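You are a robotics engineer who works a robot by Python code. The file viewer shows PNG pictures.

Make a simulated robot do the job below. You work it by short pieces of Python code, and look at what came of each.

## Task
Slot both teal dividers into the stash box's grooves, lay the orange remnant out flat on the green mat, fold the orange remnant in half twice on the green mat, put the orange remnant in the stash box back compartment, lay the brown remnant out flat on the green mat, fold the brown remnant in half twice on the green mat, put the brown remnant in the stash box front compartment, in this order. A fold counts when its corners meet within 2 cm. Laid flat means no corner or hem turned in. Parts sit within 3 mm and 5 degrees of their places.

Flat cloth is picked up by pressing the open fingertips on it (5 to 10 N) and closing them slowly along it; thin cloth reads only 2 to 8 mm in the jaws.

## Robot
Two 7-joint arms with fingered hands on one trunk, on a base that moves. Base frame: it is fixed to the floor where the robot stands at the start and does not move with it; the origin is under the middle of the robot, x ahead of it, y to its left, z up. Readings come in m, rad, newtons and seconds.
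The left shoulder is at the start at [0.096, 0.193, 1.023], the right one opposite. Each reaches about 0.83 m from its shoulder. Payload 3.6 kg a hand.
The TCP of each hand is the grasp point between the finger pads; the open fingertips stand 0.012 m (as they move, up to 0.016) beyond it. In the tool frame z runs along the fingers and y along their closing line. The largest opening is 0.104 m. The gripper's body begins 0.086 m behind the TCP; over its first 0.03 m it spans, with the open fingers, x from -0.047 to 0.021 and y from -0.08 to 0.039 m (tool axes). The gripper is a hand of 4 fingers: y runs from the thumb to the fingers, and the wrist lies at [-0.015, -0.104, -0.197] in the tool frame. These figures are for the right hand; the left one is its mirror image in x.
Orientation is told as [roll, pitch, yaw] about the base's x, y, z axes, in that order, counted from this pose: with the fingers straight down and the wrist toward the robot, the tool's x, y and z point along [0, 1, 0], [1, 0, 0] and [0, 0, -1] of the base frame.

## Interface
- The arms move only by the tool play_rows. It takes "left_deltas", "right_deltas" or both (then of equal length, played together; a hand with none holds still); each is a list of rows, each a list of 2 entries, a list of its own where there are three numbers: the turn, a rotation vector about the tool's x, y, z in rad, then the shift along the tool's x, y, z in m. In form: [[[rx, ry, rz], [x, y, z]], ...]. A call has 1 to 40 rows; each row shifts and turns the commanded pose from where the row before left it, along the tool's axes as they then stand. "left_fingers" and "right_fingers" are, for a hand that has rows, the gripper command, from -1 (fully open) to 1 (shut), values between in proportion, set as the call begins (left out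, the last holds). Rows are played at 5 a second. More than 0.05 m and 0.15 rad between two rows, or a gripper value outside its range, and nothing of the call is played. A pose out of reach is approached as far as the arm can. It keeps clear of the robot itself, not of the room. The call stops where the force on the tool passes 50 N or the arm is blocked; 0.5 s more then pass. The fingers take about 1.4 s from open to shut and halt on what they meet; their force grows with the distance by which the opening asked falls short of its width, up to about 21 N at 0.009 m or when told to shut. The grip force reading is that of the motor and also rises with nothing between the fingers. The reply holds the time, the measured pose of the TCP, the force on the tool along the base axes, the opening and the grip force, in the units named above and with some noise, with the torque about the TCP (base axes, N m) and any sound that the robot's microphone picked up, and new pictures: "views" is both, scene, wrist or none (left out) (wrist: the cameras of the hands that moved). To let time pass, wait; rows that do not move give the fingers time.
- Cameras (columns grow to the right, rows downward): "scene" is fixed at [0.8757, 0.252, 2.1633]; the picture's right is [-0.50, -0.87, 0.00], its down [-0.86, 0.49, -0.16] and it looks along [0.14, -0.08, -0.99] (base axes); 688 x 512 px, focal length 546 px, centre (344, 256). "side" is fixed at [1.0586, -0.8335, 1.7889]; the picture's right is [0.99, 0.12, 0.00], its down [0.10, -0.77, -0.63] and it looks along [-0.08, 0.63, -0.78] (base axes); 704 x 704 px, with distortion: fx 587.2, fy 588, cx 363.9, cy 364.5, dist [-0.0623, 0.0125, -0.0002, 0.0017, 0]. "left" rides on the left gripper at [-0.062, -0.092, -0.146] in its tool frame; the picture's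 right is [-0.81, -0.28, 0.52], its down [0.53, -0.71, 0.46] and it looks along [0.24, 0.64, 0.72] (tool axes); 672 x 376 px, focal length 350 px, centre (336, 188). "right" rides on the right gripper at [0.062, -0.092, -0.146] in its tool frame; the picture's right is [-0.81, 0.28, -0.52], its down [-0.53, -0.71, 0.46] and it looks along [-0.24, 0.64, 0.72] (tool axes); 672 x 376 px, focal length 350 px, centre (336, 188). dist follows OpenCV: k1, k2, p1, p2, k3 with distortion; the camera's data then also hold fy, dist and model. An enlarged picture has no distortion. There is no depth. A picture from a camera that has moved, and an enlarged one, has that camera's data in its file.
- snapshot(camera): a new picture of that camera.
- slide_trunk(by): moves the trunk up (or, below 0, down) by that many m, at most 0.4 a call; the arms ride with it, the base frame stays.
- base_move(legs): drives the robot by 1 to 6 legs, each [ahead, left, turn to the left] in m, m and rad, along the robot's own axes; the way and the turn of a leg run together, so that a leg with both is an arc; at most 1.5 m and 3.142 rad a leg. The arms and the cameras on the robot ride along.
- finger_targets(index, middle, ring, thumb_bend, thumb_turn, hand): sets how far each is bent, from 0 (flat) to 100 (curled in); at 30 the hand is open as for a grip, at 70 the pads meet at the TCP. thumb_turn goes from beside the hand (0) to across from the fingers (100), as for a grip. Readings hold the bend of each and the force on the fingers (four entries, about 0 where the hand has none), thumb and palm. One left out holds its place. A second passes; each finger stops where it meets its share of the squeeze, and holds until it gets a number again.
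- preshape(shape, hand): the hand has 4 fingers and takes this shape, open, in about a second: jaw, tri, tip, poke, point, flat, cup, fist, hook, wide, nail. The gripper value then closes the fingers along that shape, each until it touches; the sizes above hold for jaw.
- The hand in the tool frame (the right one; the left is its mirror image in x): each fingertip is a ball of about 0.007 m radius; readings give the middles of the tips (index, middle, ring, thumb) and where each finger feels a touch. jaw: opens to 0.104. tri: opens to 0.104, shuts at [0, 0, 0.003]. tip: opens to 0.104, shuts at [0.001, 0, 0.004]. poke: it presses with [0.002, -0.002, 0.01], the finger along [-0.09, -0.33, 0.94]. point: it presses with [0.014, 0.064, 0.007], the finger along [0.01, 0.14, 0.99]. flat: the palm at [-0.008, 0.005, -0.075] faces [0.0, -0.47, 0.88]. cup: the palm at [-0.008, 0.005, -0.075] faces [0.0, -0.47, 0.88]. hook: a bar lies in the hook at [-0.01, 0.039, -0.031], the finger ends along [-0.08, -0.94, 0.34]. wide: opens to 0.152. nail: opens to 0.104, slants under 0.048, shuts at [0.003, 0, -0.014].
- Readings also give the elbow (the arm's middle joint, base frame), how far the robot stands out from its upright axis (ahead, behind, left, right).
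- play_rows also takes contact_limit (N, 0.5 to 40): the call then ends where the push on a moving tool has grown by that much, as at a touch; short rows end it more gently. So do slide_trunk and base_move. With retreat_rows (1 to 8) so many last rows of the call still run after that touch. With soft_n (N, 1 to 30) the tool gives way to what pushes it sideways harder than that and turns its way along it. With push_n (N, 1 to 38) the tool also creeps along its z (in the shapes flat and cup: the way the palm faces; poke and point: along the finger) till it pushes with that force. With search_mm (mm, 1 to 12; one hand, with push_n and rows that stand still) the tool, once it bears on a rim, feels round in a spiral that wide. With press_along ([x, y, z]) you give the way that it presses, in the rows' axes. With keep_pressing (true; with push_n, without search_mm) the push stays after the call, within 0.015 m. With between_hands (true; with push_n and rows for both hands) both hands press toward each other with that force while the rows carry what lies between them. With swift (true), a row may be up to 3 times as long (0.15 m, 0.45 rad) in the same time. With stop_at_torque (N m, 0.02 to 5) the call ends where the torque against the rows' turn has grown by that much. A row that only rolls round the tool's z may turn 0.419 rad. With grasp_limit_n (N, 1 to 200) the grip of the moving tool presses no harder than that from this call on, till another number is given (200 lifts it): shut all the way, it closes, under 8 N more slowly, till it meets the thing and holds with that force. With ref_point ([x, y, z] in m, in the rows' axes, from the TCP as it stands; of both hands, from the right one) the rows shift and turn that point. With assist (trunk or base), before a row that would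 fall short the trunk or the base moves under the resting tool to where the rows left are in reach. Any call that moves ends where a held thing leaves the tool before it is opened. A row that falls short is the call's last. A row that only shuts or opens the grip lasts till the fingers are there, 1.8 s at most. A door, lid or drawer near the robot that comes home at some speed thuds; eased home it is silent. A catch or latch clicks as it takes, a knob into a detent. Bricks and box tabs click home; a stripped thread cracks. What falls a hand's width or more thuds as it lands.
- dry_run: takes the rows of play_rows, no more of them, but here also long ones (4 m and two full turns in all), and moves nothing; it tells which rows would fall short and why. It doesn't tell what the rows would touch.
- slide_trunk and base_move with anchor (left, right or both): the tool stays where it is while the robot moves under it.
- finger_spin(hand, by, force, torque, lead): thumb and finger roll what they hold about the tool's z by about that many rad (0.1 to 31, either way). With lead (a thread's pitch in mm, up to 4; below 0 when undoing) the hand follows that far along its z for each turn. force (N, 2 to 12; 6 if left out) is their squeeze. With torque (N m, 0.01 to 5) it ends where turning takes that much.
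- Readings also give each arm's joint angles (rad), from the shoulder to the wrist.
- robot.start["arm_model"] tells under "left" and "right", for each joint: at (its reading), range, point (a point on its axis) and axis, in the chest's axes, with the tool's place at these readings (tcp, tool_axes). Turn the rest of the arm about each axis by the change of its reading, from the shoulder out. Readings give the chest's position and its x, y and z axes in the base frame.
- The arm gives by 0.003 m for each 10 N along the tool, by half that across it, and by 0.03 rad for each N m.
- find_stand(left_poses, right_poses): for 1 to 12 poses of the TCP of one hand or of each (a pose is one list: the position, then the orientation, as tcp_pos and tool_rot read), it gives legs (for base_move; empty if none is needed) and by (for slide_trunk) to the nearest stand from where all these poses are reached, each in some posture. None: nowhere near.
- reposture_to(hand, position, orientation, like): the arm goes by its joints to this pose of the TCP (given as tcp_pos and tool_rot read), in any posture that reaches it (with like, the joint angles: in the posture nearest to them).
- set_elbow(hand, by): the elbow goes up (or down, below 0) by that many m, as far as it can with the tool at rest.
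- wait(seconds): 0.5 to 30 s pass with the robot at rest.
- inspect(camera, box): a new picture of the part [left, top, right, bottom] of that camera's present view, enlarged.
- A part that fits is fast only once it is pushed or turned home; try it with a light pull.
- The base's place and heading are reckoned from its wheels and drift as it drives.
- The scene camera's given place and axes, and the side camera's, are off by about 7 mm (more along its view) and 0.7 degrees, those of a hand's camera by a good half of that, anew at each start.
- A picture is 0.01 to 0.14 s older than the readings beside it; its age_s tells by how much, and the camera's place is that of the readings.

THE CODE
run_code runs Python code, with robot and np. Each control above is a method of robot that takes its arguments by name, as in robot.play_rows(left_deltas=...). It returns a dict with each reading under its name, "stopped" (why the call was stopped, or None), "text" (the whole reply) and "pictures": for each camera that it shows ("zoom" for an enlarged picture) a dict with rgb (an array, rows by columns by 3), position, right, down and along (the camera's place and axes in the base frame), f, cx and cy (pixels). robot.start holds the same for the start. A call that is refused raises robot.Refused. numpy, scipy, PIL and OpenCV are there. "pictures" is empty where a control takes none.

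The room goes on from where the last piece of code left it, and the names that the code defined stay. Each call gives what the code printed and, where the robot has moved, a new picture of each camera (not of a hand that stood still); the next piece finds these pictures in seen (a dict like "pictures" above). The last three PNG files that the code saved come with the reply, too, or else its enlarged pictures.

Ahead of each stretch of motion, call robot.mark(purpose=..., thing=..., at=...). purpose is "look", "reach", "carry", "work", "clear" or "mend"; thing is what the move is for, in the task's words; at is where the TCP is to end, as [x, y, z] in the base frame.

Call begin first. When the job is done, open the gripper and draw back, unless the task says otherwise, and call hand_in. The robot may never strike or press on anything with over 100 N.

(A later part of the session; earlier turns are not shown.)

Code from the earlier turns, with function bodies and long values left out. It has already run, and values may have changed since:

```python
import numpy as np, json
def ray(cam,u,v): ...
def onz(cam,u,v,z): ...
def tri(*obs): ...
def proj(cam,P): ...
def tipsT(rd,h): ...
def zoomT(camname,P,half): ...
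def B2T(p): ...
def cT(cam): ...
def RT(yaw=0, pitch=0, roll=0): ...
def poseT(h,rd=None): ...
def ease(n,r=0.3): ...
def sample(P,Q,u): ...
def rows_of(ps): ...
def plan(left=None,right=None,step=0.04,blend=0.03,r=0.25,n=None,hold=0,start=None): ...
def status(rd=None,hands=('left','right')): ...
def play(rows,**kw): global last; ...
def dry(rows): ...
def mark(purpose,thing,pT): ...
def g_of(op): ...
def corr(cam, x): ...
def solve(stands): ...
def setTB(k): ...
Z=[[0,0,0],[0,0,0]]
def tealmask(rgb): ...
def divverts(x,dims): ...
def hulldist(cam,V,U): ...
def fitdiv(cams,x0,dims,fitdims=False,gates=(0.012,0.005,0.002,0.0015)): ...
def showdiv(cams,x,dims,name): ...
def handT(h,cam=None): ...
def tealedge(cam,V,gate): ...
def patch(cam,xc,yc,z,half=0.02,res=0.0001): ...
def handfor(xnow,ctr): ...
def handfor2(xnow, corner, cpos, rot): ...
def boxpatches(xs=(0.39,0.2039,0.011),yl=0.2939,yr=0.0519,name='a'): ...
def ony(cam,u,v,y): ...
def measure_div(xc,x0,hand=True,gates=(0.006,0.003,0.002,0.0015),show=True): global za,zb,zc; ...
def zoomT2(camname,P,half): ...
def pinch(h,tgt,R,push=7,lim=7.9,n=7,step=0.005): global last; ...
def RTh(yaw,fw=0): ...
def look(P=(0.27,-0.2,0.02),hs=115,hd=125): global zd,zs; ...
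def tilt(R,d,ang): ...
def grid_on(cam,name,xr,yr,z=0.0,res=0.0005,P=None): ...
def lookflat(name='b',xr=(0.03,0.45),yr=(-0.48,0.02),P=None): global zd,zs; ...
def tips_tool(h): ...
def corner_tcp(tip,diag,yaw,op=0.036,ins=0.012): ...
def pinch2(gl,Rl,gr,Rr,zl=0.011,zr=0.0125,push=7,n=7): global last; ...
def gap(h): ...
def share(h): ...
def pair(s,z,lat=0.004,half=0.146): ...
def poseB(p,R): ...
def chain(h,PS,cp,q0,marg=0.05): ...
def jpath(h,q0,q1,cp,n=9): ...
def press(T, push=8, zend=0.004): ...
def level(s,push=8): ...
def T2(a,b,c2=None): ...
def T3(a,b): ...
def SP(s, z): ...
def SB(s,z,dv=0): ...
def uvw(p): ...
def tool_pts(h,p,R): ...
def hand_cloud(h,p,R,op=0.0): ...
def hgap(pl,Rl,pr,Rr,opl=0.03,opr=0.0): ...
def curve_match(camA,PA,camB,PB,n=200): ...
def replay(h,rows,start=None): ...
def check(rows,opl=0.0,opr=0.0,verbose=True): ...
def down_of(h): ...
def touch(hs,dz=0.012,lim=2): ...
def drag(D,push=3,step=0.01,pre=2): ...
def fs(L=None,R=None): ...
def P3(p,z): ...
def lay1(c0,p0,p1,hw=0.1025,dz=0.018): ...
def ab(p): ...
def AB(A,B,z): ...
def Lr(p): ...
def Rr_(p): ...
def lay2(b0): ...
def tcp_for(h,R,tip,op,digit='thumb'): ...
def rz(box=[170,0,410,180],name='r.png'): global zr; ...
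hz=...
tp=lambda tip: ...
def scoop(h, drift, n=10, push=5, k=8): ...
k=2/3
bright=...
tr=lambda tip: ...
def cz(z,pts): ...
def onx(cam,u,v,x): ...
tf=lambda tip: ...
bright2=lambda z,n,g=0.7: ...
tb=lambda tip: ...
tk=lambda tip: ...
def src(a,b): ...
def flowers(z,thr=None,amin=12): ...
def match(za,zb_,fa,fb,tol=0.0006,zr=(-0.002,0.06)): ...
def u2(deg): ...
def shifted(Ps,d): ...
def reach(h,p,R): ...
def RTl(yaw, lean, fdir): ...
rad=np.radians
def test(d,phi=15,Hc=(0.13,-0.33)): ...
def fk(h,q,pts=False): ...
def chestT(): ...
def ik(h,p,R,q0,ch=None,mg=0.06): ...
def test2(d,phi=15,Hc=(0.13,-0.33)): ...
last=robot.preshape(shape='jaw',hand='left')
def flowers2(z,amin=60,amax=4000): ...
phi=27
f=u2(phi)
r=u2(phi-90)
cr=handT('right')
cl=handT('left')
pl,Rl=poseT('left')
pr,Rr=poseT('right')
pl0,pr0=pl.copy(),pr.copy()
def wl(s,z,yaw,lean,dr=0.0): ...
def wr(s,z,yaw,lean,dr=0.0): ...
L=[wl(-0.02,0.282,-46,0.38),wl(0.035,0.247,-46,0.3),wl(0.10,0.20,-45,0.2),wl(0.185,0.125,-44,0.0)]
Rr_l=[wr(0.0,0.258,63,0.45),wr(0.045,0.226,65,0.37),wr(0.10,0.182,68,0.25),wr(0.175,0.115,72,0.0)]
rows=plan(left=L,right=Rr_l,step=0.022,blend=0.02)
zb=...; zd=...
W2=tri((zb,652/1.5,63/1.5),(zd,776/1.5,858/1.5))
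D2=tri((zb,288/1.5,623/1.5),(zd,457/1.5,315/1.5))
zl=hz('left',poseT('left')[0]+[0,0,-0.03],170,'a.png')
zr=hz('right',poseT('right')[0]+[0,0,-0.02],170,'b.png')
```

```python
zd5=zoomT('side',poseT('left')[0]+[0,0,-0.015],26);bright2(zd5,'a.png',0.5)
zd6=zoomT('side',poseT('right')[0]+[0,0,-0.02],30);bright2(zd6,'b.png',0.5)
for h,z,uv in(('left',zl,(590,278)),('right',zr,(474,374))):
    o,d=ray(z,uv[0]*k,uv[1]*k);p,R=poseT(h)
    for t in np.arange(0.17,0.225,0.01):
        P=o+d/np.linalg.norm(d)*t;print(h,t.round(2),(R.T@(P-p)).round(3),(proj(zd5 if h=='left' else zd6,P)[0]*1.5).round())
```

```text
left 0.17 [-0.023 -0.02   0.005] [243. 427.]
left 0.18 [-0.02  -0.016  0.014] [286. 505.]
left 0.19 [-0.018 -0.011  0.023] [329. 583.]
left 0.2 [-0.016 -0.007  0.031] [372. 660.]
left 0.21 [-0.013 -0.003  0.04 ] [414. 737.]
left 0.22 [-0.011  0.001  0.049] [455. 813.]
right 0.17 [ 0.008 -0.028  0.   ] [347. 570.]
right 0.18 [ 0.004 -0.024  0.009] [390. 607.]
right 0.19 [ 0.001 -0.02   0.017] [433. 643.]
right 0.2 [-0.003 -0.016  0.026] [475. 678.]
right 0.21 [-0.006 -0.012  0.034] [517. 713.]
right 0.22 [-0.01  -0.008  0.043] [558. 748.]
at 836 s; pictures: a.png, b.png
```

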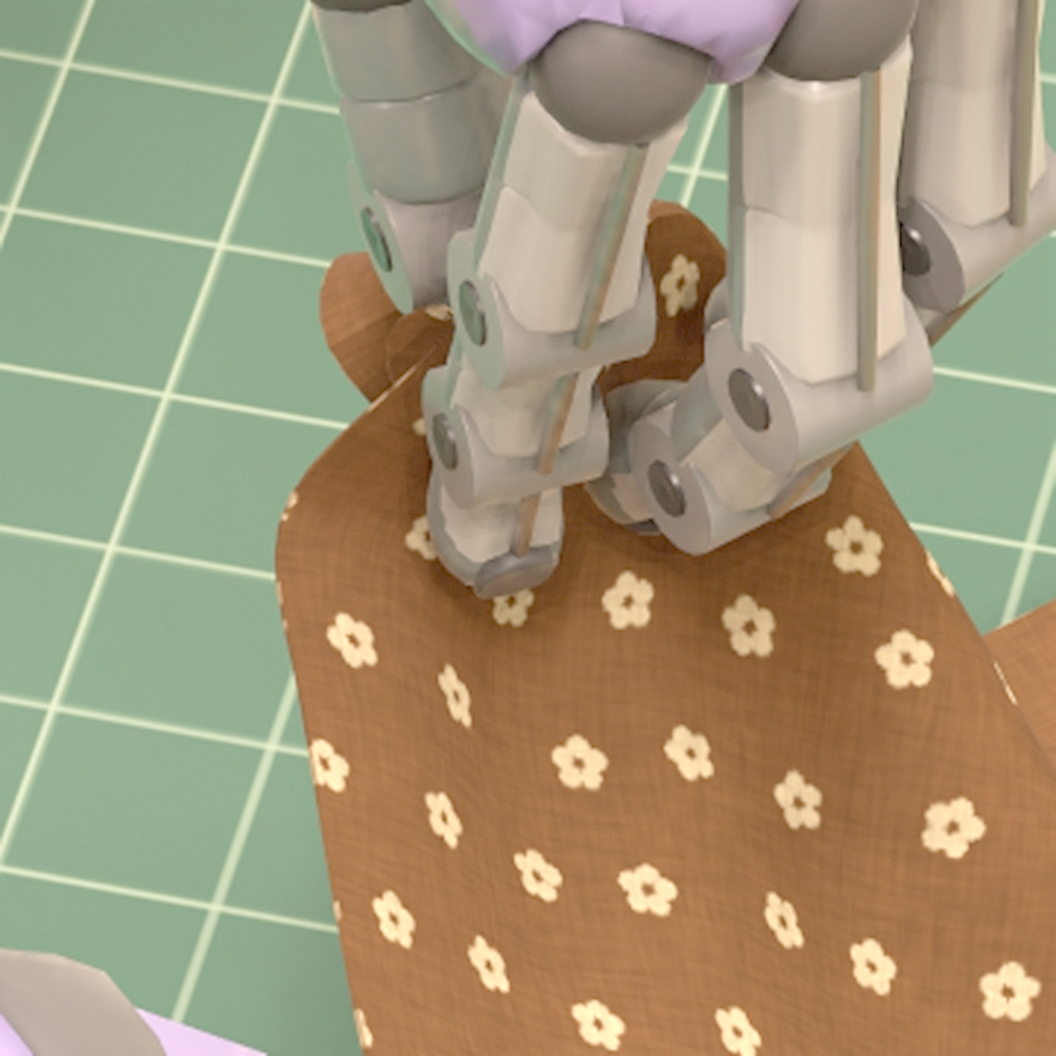

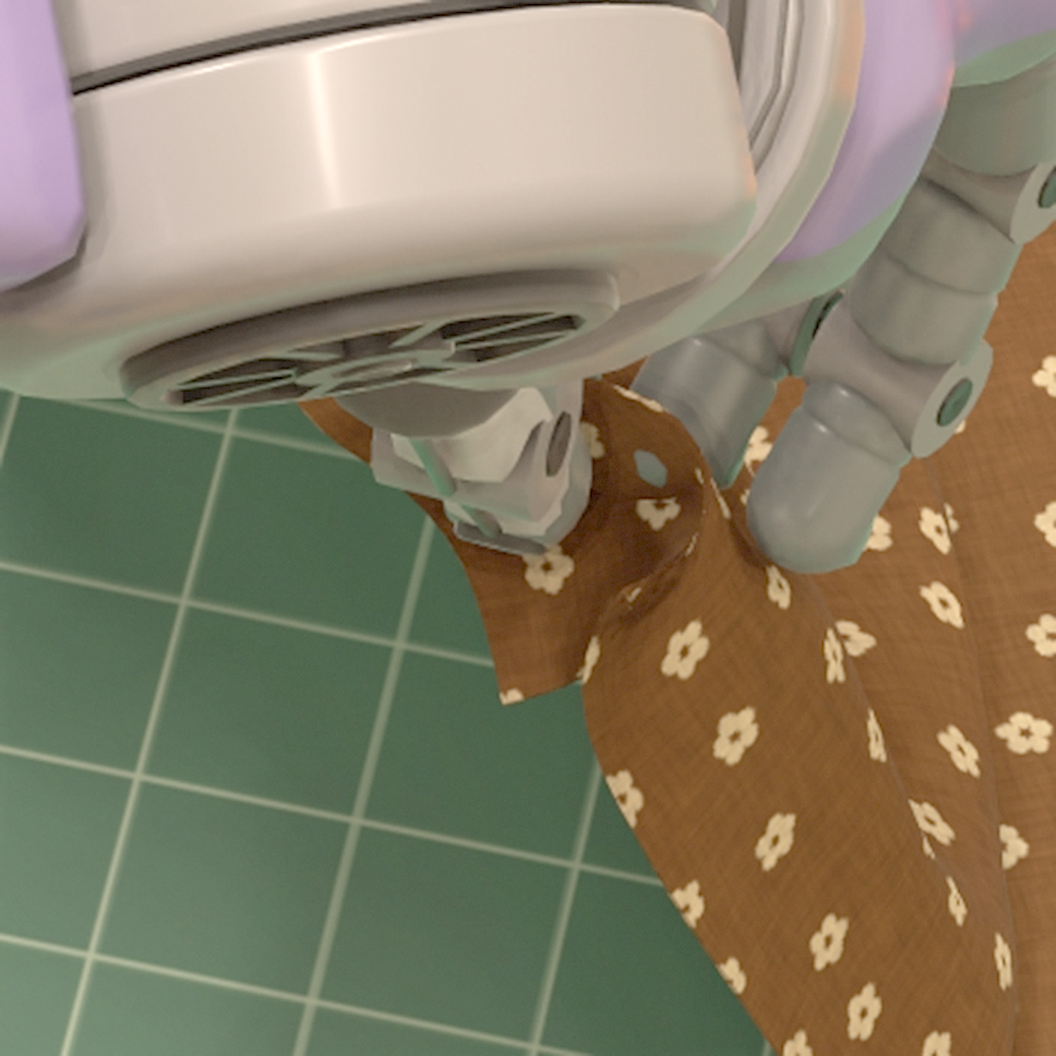

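```python
phi=34.5;f=u2(phi);r=u2(phi-90)
yL,yR=-40,79
TL=np.array([0.080,-0.304])-0.004*f;TR=np.array([0.2355,-0.476])-0.008*f;print(np.linalg.norm(TL-TR))
pl,Rl=poseT('left');pr,Rr=poseT('right')
L=[(P3((pl[:2]+TL)/2-0.005*f,0.08),RT(rad(-42),-0.2)),(P3(TL,0.042),RT(rad(yL),-0.42)),(P3(TL+0.004*u2(yL),0.029),RT(rad(yL),-0.42)),(P3(TL+0.02*u2(yL),0.019),RT(rad(yL),-0.38))]
Rr_l=[(P3((pr[:2]+TR)/2-0.005*f,0.078),RT(rad(76),-0.17)),(P3(TR,0.044),RT(rad(yR),-0.35)),(P3(TR+0.002*u2(yR),0.032),RT(rad(yR),-0.35)),(P3(TR+0.013*u2(yR),0.019),RT(rad(yR),-0.3))]
rows=plan(left=L,right=Rr_l,step=0.014,blend=0.008)
if check(rows):
    mark('work','brown remnant',L[-1][0])
    play(rows);print(gap('left'),gap('right'))
    zl=hz('left',poseT('left')[0]+[0,0,-0.012],130,'a.png');bright(zl,'a.png',0.5)
    zr=hz('right',poseT('right')[0]+[0,0,-0.012],130,'b.png');bright(zr,'b.png',0.5)
    zb=zoomT('scene',np.array([0.22,-0.33,0.01]),112);bright2(zb,'c.png',0.55)
```

```text
0.23137504619851026
rows 17 min gap 0.087 at 16 dist [0.204 0.231] | every row is in reach
left T [ 0.0902 -0.319   0.0189] rpy [ 0.004  0.388 -0.698] F [0.3 0.5 0.5] M [-0.01, 0.01, 0.0] open 0.0002 grip 12.5 ff [0.0, 0.1, 0.0, 0.0, 0.0, 0.0] elbow [ 0.1  -0.01  0.3 ] q [ 2.14  0.13 -1.77  1.88  1.29 -1.26  1.11]
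right T [ 0.2341 -0.4653  0.021 ] rpy [-0.001  0.295  1.376] F [-0.2 -0.   0.8] M [0.01, -0.03, 0.02] open 0.0075 grip 12.5 ff [0.0, 0.0, 0.0, 0.0, 0.0, 0.0] elbow [ 0.   -0.64  0.33] q [ 2.37  0.92 -2.11  1.6   2.   -0.99 -0.9 ]
  > left joints allow a turn about the tool's z of: [2.443, -1.571]
  > right joints allow a turn about the tool's z of: [3.316, -2.269]
  > stops so far: 1, the hardest at 63 N
0.0119 0.014
at 839 s; pictures: scene, right, left, side, a.png, b.png, c.png
```

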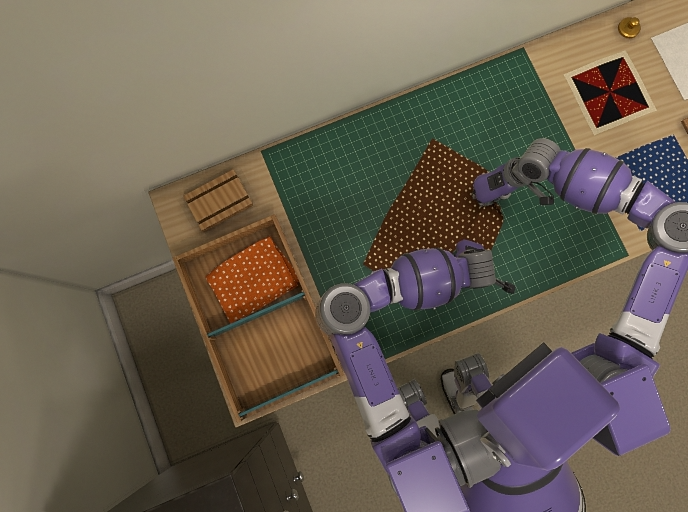

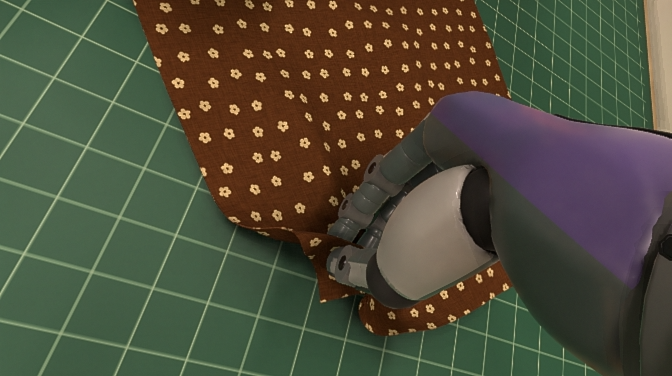

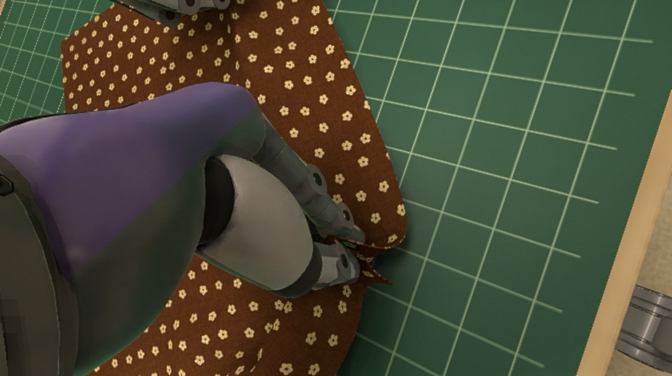

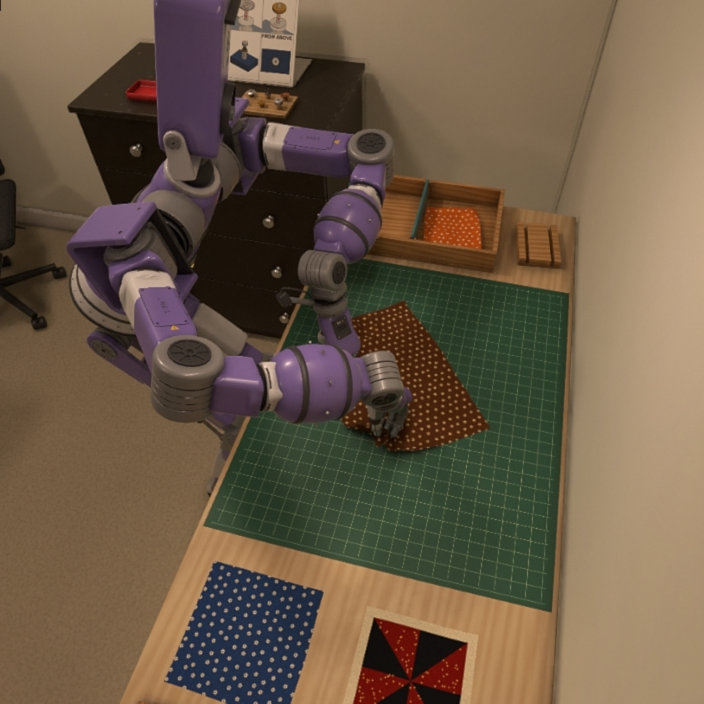

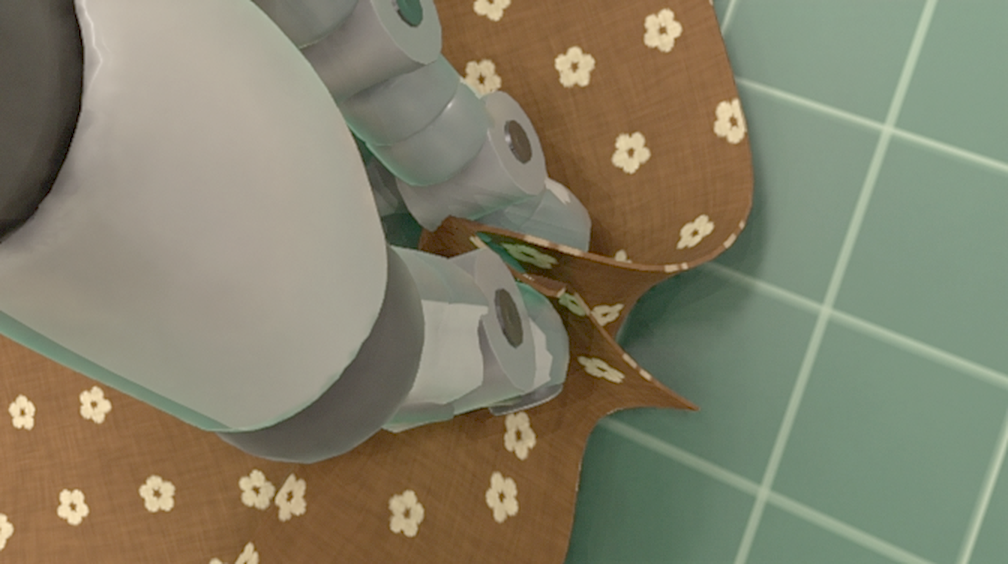

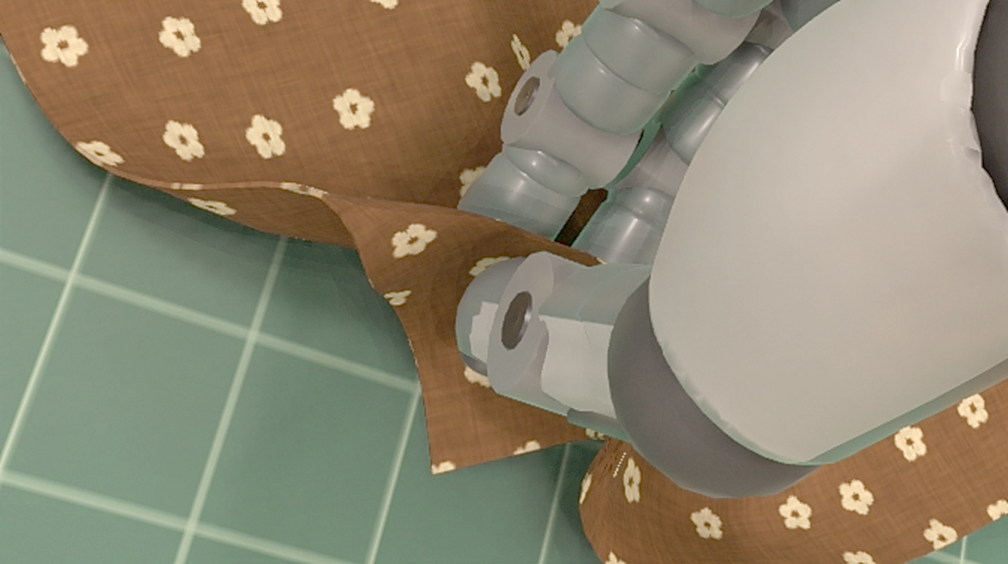

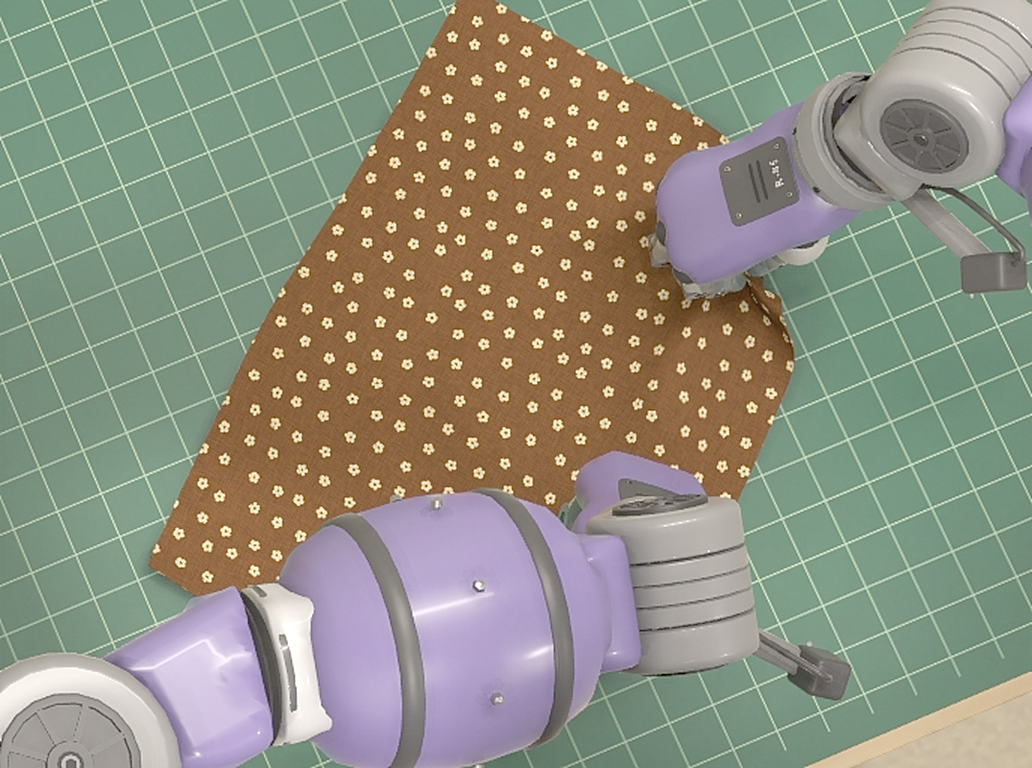

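```python
pl,Rl=poseT('left');pr,Rr=poseT('right')
RL1=RT(rad(yL),0.05);RR1=RT(rad(yR),0.05)
rows=plan(left=[(P3(pl[:2]+0.002*u2(yL),0.0135),RL1)],right=[(P3(pr[:2],0.0135),RR1)],n=5)
if check(rows):
    mark('work','brown remnant',P3(pl[:2],0.012))
    play(rows)
    play({h+'_deltas':[Z]*2 for h in('left','right')},push_n=3)
    print(gap('left'),gap('right'),share('left'),share('right'),tipsT(last,'left')[3],tipsT(last,'right')[3])
    zl=hz('left',poseT('left')[0]+[0,0,-0.012],130,'a.png');bright(zl,'a.png',0.5)
    zr=hz('right',poseT('right')[0]+[0,0,-0.012],130,'b.png');bright(zr,'b.png',0.5)
```

```text
rows 5 min gap 0.095 at 0 dist [0.203 0.205] | every row is in reach
left T [ 0.0916 -0.3212  0.0163] rpy [-0.005 -0.057 -0.696] F [-1.3  0.2  6.2] M [0.02, 0.03, 0.01] open 0.0002 grip 11.8 ff [0.0, 0.0, 0.1, 0.1, 0.0, 0.0] elbow [0.1  0.04 0.27] q [ 2.07  0.27 -1.86  2.22  0.62 -1.23  1.49]
right T [ 0.2328 -0.464   0.0129] rpy [ 0.004 -0.051  1.376] F [-0.5  0.2  0.7] M [-0.03, 0.0, -0.05] open 0.0074 grip 12.2 ff [0.1, 0.0, 0.1, 0.0, 0.0, 0.0] elbow [-0.03 -0.67  0.29] q [ 2.16  1.08 -1.92  1.52  2.31 -0.93 -1.28]
  > left joints allow a turn about the tool's z of: [0.873, -1.745]
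  > right joints allow a turn about the tool's z of: [0.524, -2.269]
  > stops so far: 1, the hardest at 63 N
left T [ 0.0927 -0.3206  0.0155] rpy [-0.005 -0.057 -0.696] F [-0.9  0.6  2.1] M [0.02, 0.05, -0.02] open 0.0002 grip 12.2 ff [0.0, 0.0, 0.0, 0.1, 0.0, 0.0] elbow [0.1  0.03 0.27] q [ 2.07  0.27 -1.86  2.22  0.62 -1.22  1.49]
right T [ 0.2311 -0.4661  0.0108] rpy [ 0.001 -0.048  1.376] F [-0.7 -0.7  3.1] M [-0.01, -0.03, -0.01] open 0.0074 grip 12.1 ff [0.0, 0.0, 0.0, 0.1, 0.1, 0.0] elbow [-0.03 -0.67  0.29] q [ 2.15  1.08 -1.92  1.52  2.31 -0.93 -1.28]
  > left joints allow a turn about the tool's z of: [0.873, -1.745]
  > right joints allow a turn about the tool's z of: [0.524, -2.094]
  > stops so far: 1, the hardest at 63 N
0.0121 0.014 (-0.0232, 2.1) (-0.0, 3.1) [ 0.0874 -0.3133  0.0111] [ 0.2293 -0.4713  0.0095]
at 842 s; pictures: scene, right, left, side, a.png, b.png
```

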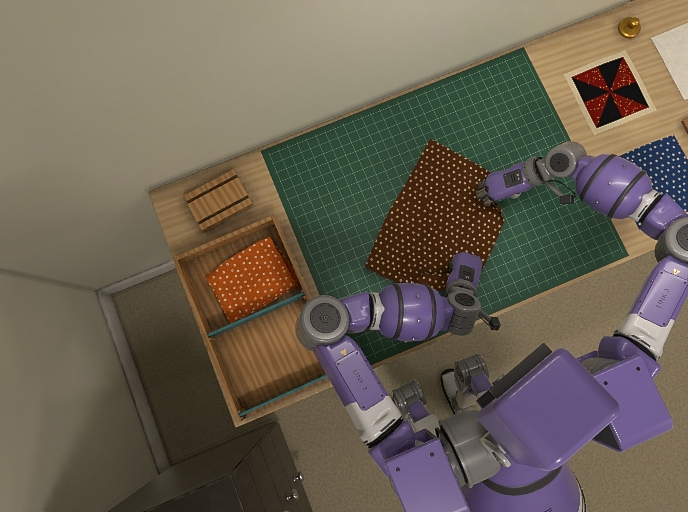

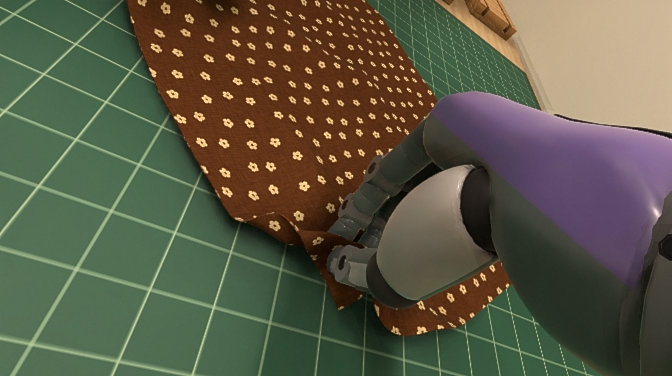

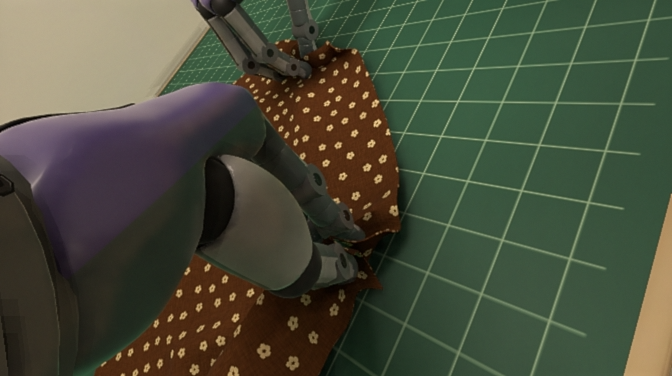

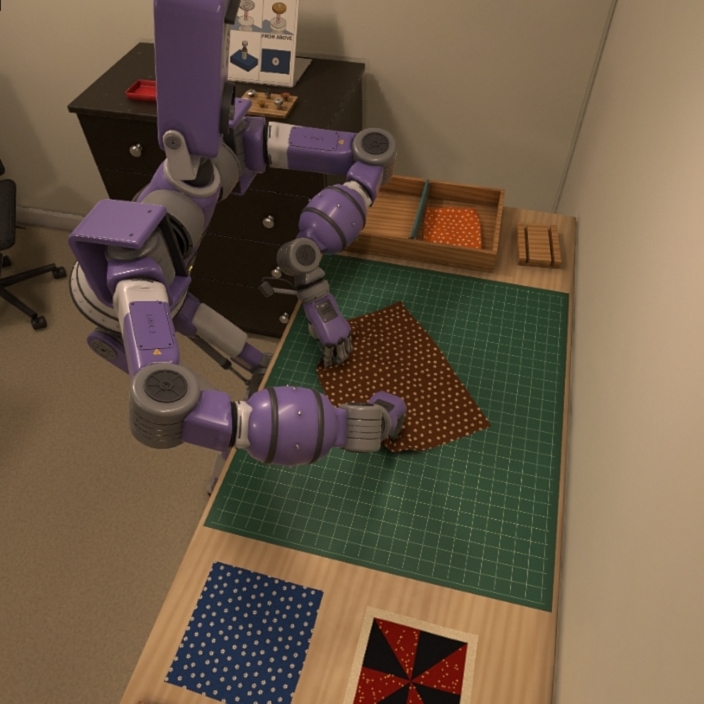

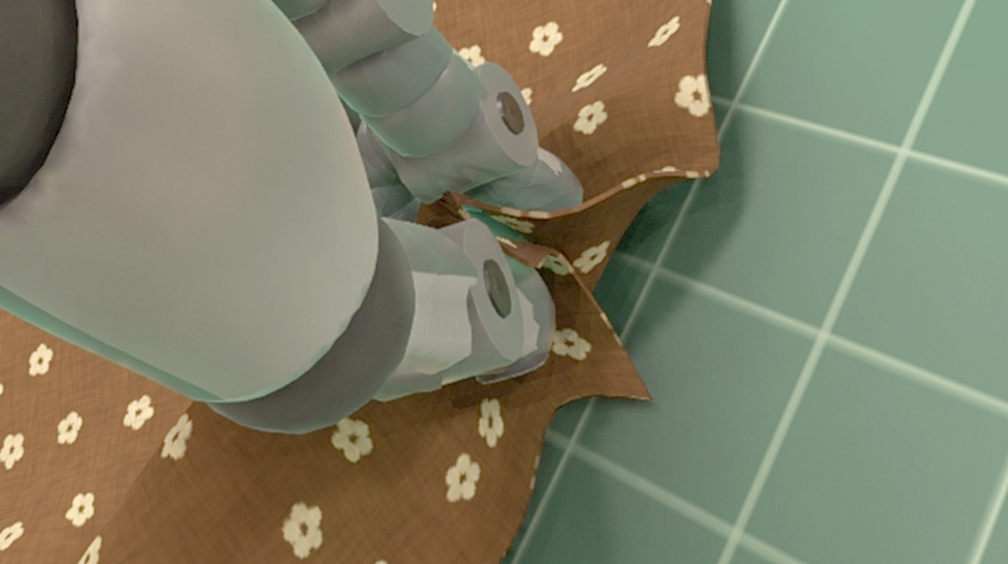

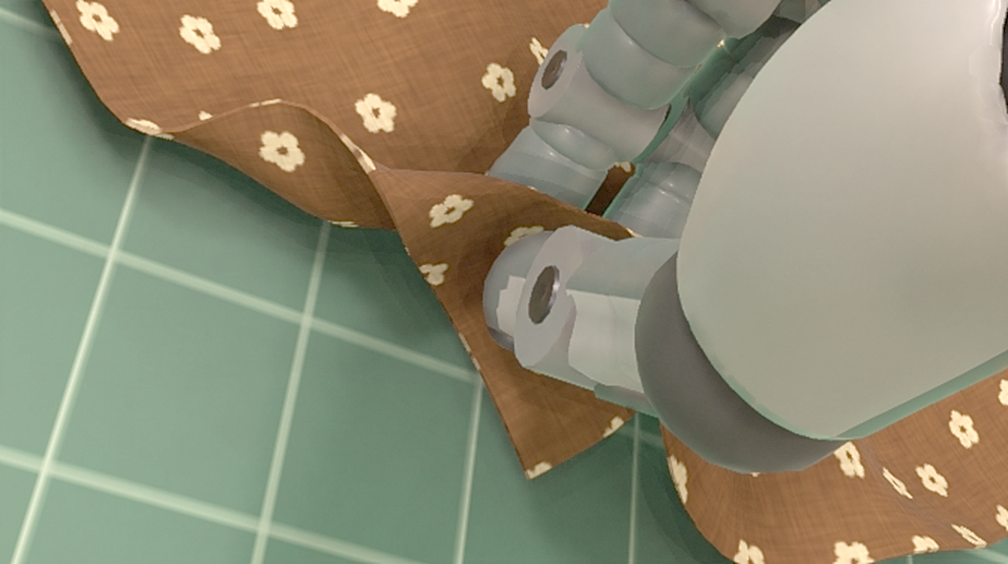

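```python
pl,Rl=poseT('left');pr,Rr=poseT('right')
dL=np.array([-0.024,0.028]);dR=np.array([0.007,-0.034])
rows=plan(left=[(pl+np.r_[dL,0],RL1)],right=[(pr+np.r_[dR,0],RR1)],n=6,r=0.15)
if check(rows,0.066,0.066):
    mark('work','brown remnant',pl+np.r_[dL,0])
    play(rows,push_n=2.5,left_fingers=g_of(0.066),right_fingers=g_of(0.066))
    print(tipsT(last,'left'),tipsT(last,'right'))
    zl=hz('left',poseT('left')[0]+[0,0,-0.012],165,'a.png');bright(zl,'a.png',0.5)
    zr=hz('right',poseT('right')[0]+[0,0,-0.012],165,'b.png');bright(zr,'b.png',0.5)
    zb=zoomT('scene',np.array([0.22,-0.33,0.01]),118);bright2(zb,'c.png',0.55)
```

```text
rows 6 min gap 0.1 at 0 dist [0.21  0.268] | every row is in reach
left T [ 0.0681 -0.2927  0.0133] rpy [ 0.004 -0.049 -0.695] F [-0.4 -1.6  0.6] M [0.04, 0.02, 0.02] open 0.0656 grip 0.0 ff [0.0, 0.0, 0.0, 0.1, 0.0, 0.0] elbow [0.09 0.05 0.27] q [ 2.05  0.34 -1.88  2.35  0.58 -1.29  1.52]
right T [ 0.2397 -0.5001  0.014 ] rpy [-0.002 -0.046  1.387] F [0.5 0.9 4.7] M [-0.18, 0.02, -0.03] open 0.061 grip 0.1 ff [0.1, 0.1, 0.1, 0.0, 0.1, 0.1] elbow [-0.04 -0.67  0.29] q [ 2.13  1.09 -1.88  1.41  2.34 -1.02 -1.38]
  > left joints allow a turn about the tool's z of: [0.873, -1.571]
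  > right joints allow a turn about the tool's z of: [0.698, -2.094]
  > stops so far: 1, the hardest at 63 N
[[ 0.0954 -0.3227  0.0111]
 [ 0.1062 -0.3106  0.0116]
 [ 0.1172 -0.2979  0.0156]
 [ 0.0363 -0.2662  0.0077]] [[ 0.241  -0.4612  0.0111]
 [ 0.2571 -0.463   0.0119]
 [ 0.2742 -0.4665  0.0156]
 [ 0.2329 -0.536   0.0098]]
at 844 s; pictures: scene, right, left, side, a.png, b.png, c.png
```

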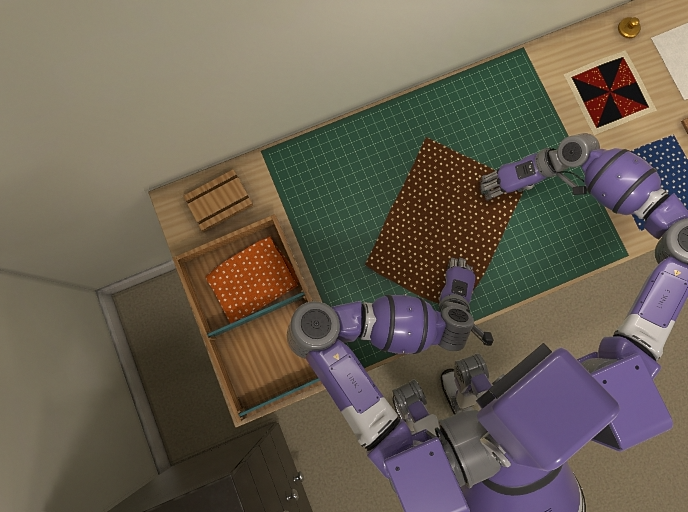

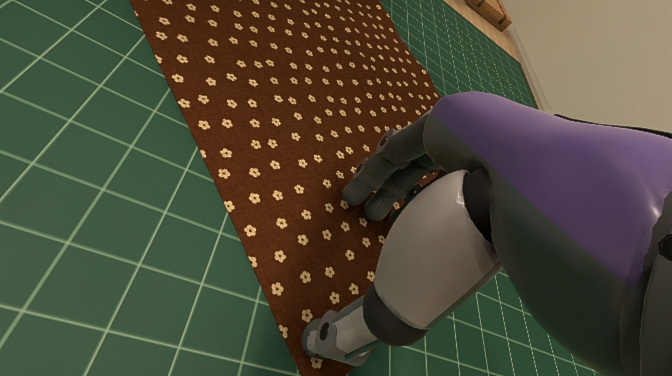

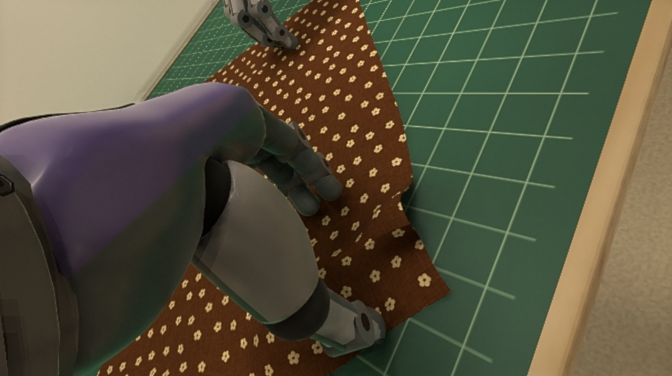

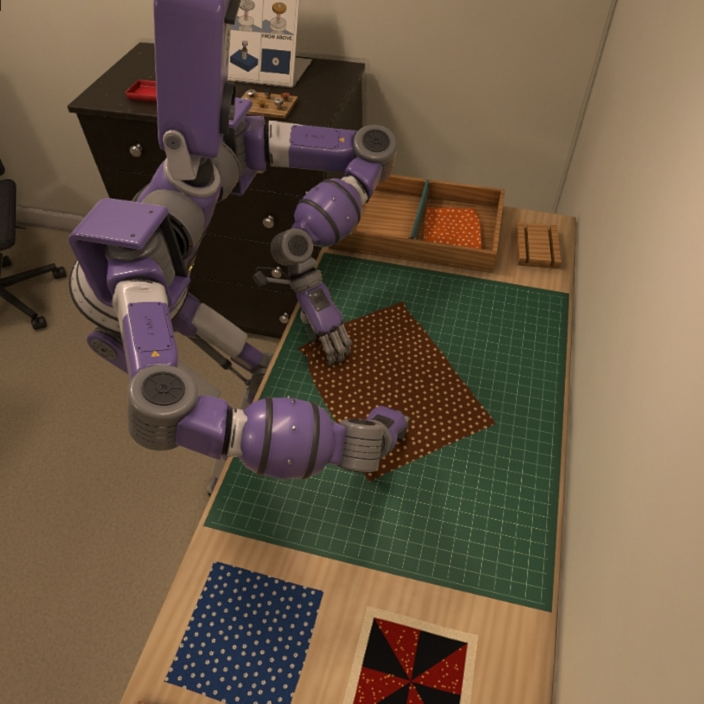

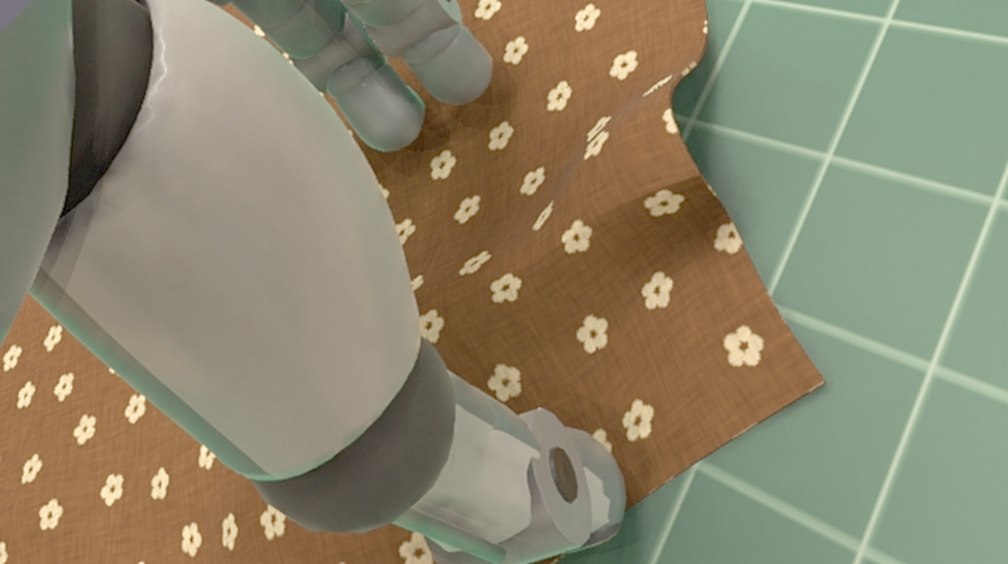

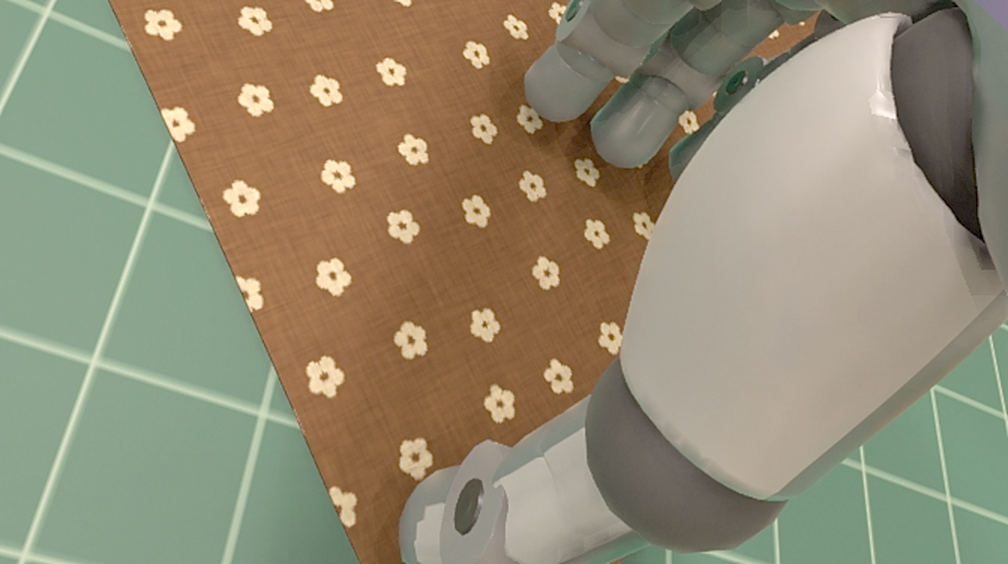

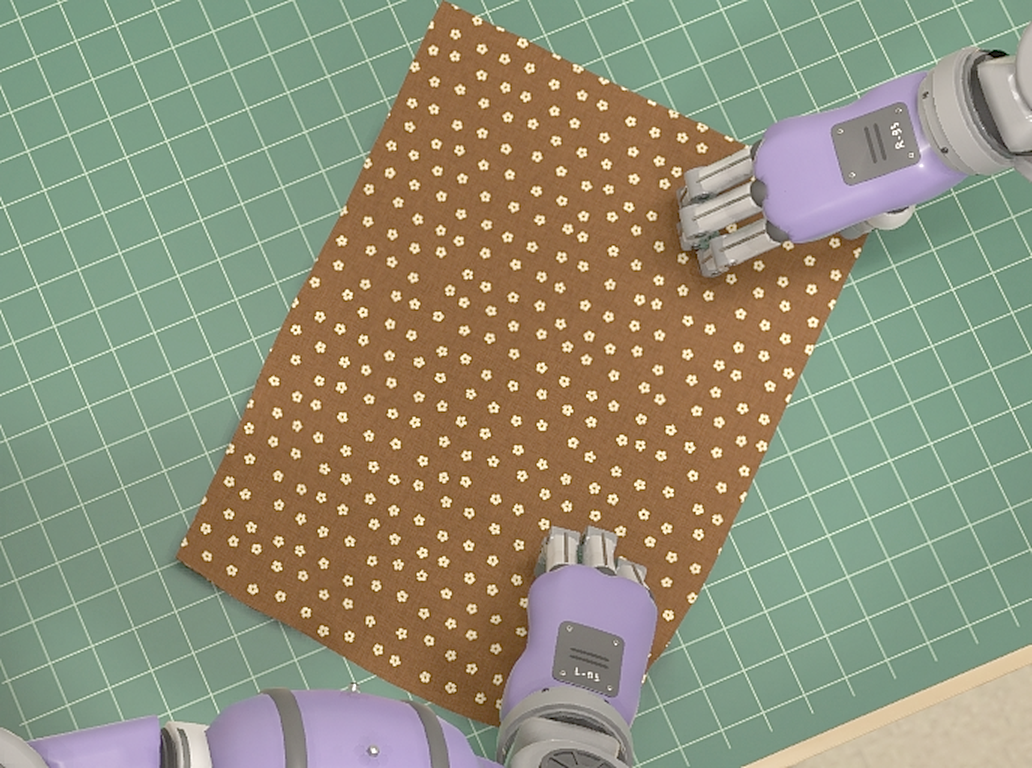

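```python
zd2=zoomT('side',np.array([0.045,-0.30,0.005]),32);bright2(zd2,'a.png',0.55)
print('N',onz(zl,825*k,382*k,0.001),'side',onz(zl,630*k,505*k,0.001),'hem',onz(zl,740*k,250*k,0.001),onz(zl,705*k,10*k,0.001))
print('W',onz(zb,443/1.5,1/1.5,0.001),'D',onz(zb,177/1.5,560/1.5,0.006))
```

```text
N [ 0.0101 -0.2985  0.001 ] side [ 0.0296 -0.2708  0.001 ] hem [ 0.0301 -0.3125  0.001 ] [ 0.0557 -0.3525  0.001 ]
W [ 0.448 -0.385  0.001] D [ 0.2036 -0.1128  0.006 ]
at 844 s; pictures: a.png
```

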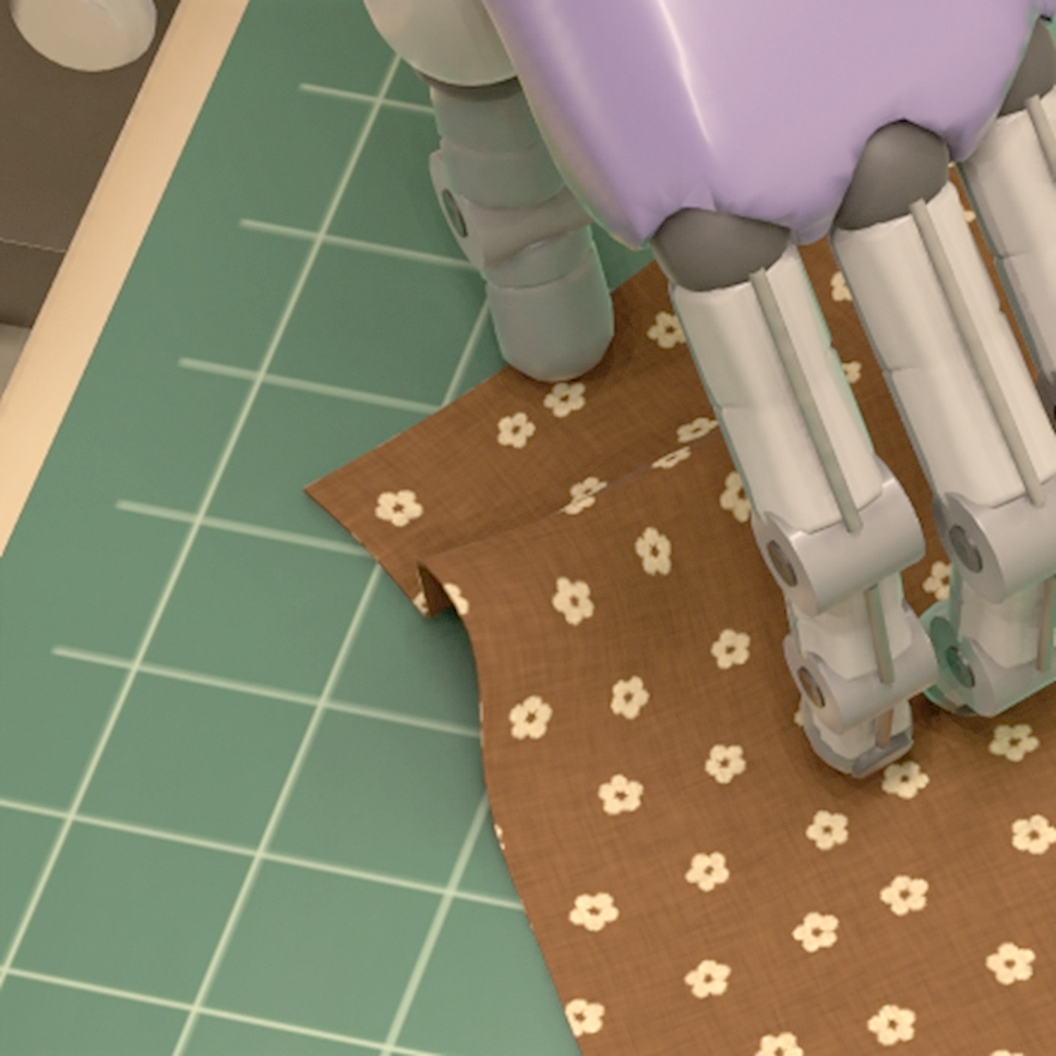

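```python
zd3=zoomT('side',np.array([0.24,-0.55,0.005]),32);bright2(zd3,'a.png',0.55)
cr=handT('right')
h1=onz(cr,133,0,0.001);h2=onz(cr,298,372,0.001);print(h1,h2,np.degrees(np.arctan2(*(h2-h1)[1::-1]))+90)
```

```text
[ 0.0865 -0.3888  0.001 ] [ 0.2279 -0.5579  0.001 ] 39.91688046271605
at 844 s; pictures: a.png
```

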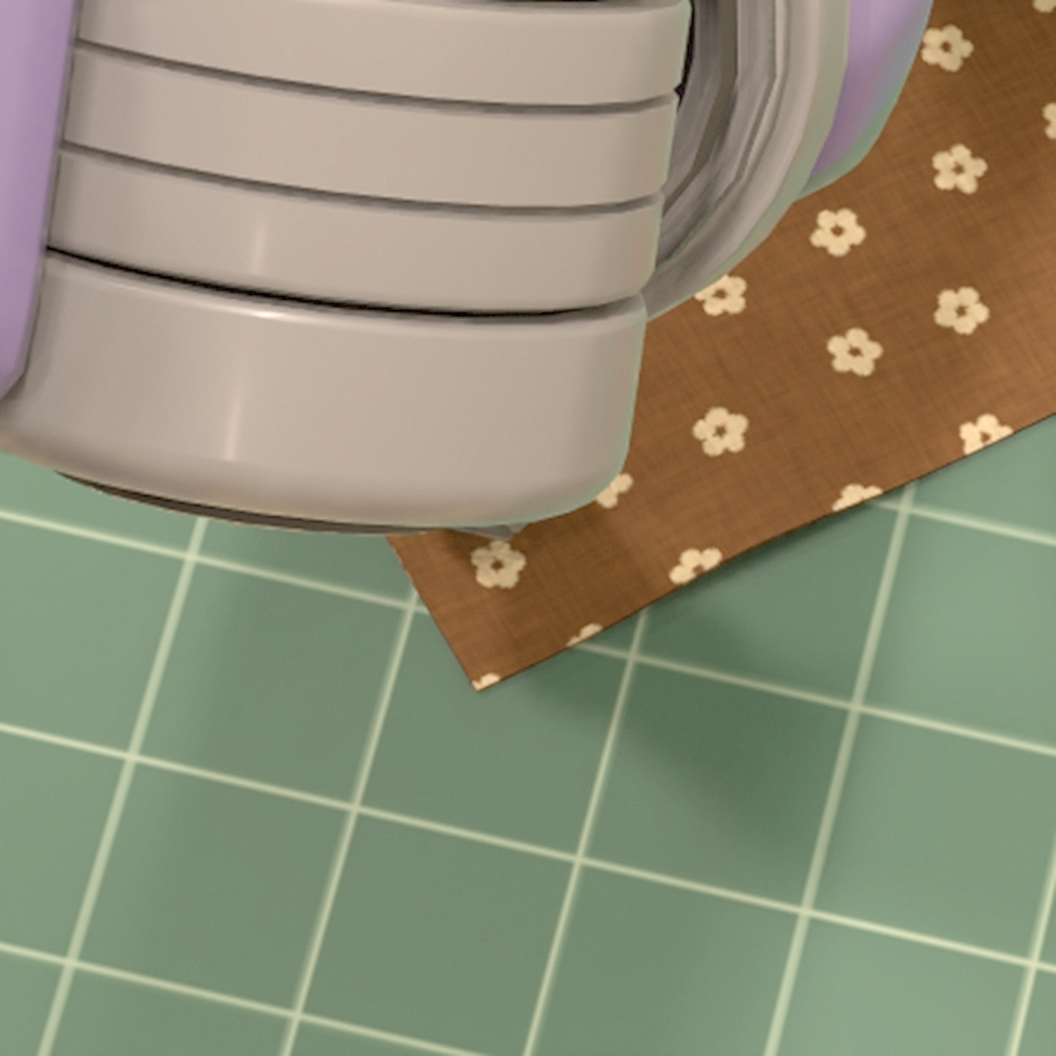

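```python
Cc=onz(zd3,478/1.5,692/1.5,0.002)[:2];print(Cc,np.linalg.norm(Cc-[0.0101,-0.2985]))
pl,Rl=poseT('left');t0=tipsT(last,'left')[3]
d=np.array([0.0265,-0.295,0])-t0;d[2]=0
rows=plan(left=[(pl+[0,0,0.009],RL1),(pl+d+[0,0,0.009],RL1),(pl+d+[0,0,0.0015],RL1)],step=0.014,blend=0.006)
if check(rows,0.066,0.066):
    mark('work','brown remnant',pl+d+[-0.008,0.011,0])
    play(rows)
    r40=u2(-50)
    drag({'left':tuple(-0.012*r40+0.002*u2(40)),'right':tuple(0.011*r40)},push=2.5,step=0.005)
    print(tipsT(last,'left')[3],tipsT(last,'right')[3])
    zd2=zoomT('side',np.array([0.045,-0.30,0.005]),32);bright2(zd2,'a.png',0.55)
    zd=zoomT('side',np.array([0.23,-0.34,0.005]),118);bright2(zd,'b.png',0.55)
    zb=zoomT('scene',np.array([0.23,-0.34,0.01]),122);bright2(zb,'c.png',0.55)
```

```text
[ 0.2385 -0.5682] 0.3534161613556117
rows 5 min gap 0.144 at 4 dist [0.255 0.269] | every row is in reach
left T [ 0.0572 -0.3215  0.0155] rpy [-0.005 -0.051 -0.695] F [-0.7  0.7 -0.9] M [0.01, -0.02, 0.01] open 0.0664 grip 0.1 ff [0.0, 0.1, 0.1, 0.0, 0.1, 0.0] elbow [0.1  0.03 0.26] q [ 2.02  0.23 -1.85  2.3   0.59 -1.34  1.55]
  > left joints allow a turn about the tool's z of: [0.873, -1.571]
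  > stops so far: 1, the hardest at 63 N
left T [ 0.0525 -0.3121  0.0138] rpy [-0.006 -0.049 -0.695] F [-0.2 -0.7  2.5] M [0.05, 0.11, 0.02] open 0.0651 grip 0.1 ff [0.0, 0.0, 0.0, 0.0, 0.0, 0.0] elbow [0.1  0.03 0.26] q [ 2.02  0.26 -1.86  2.34  0.57 -1.35  1.55]
right T [ 0.247  -0.5078  0.0132] rpy [-0.002 -0.047  1.387] F [-1.1  1.3  1.9] M [-0.09, 0.05, -0.01] open 0.0644 grip 0.1 ff [0.1, 0.1, 0.0, 0.1, 0.1, 0.0] elbow [-0.03 -0.67  0.29] q [ 2.11  1.08 -1.87  1.35  2.35 -1.05 -1.41]
  > left joints allow a turn about the tool's z of: [1.047, -1.571]
  > right joints allow a turn about the tool's z of: [0.698, -1.92]
  > stops so far: 1, the hardest at 63 N
[ 0.0218 -0.2861  0.0088] [ 0.24   -0.5459  0.0084]
at 847 s; pictures: scene, right, left, side, a.png, b.png, c.png
```

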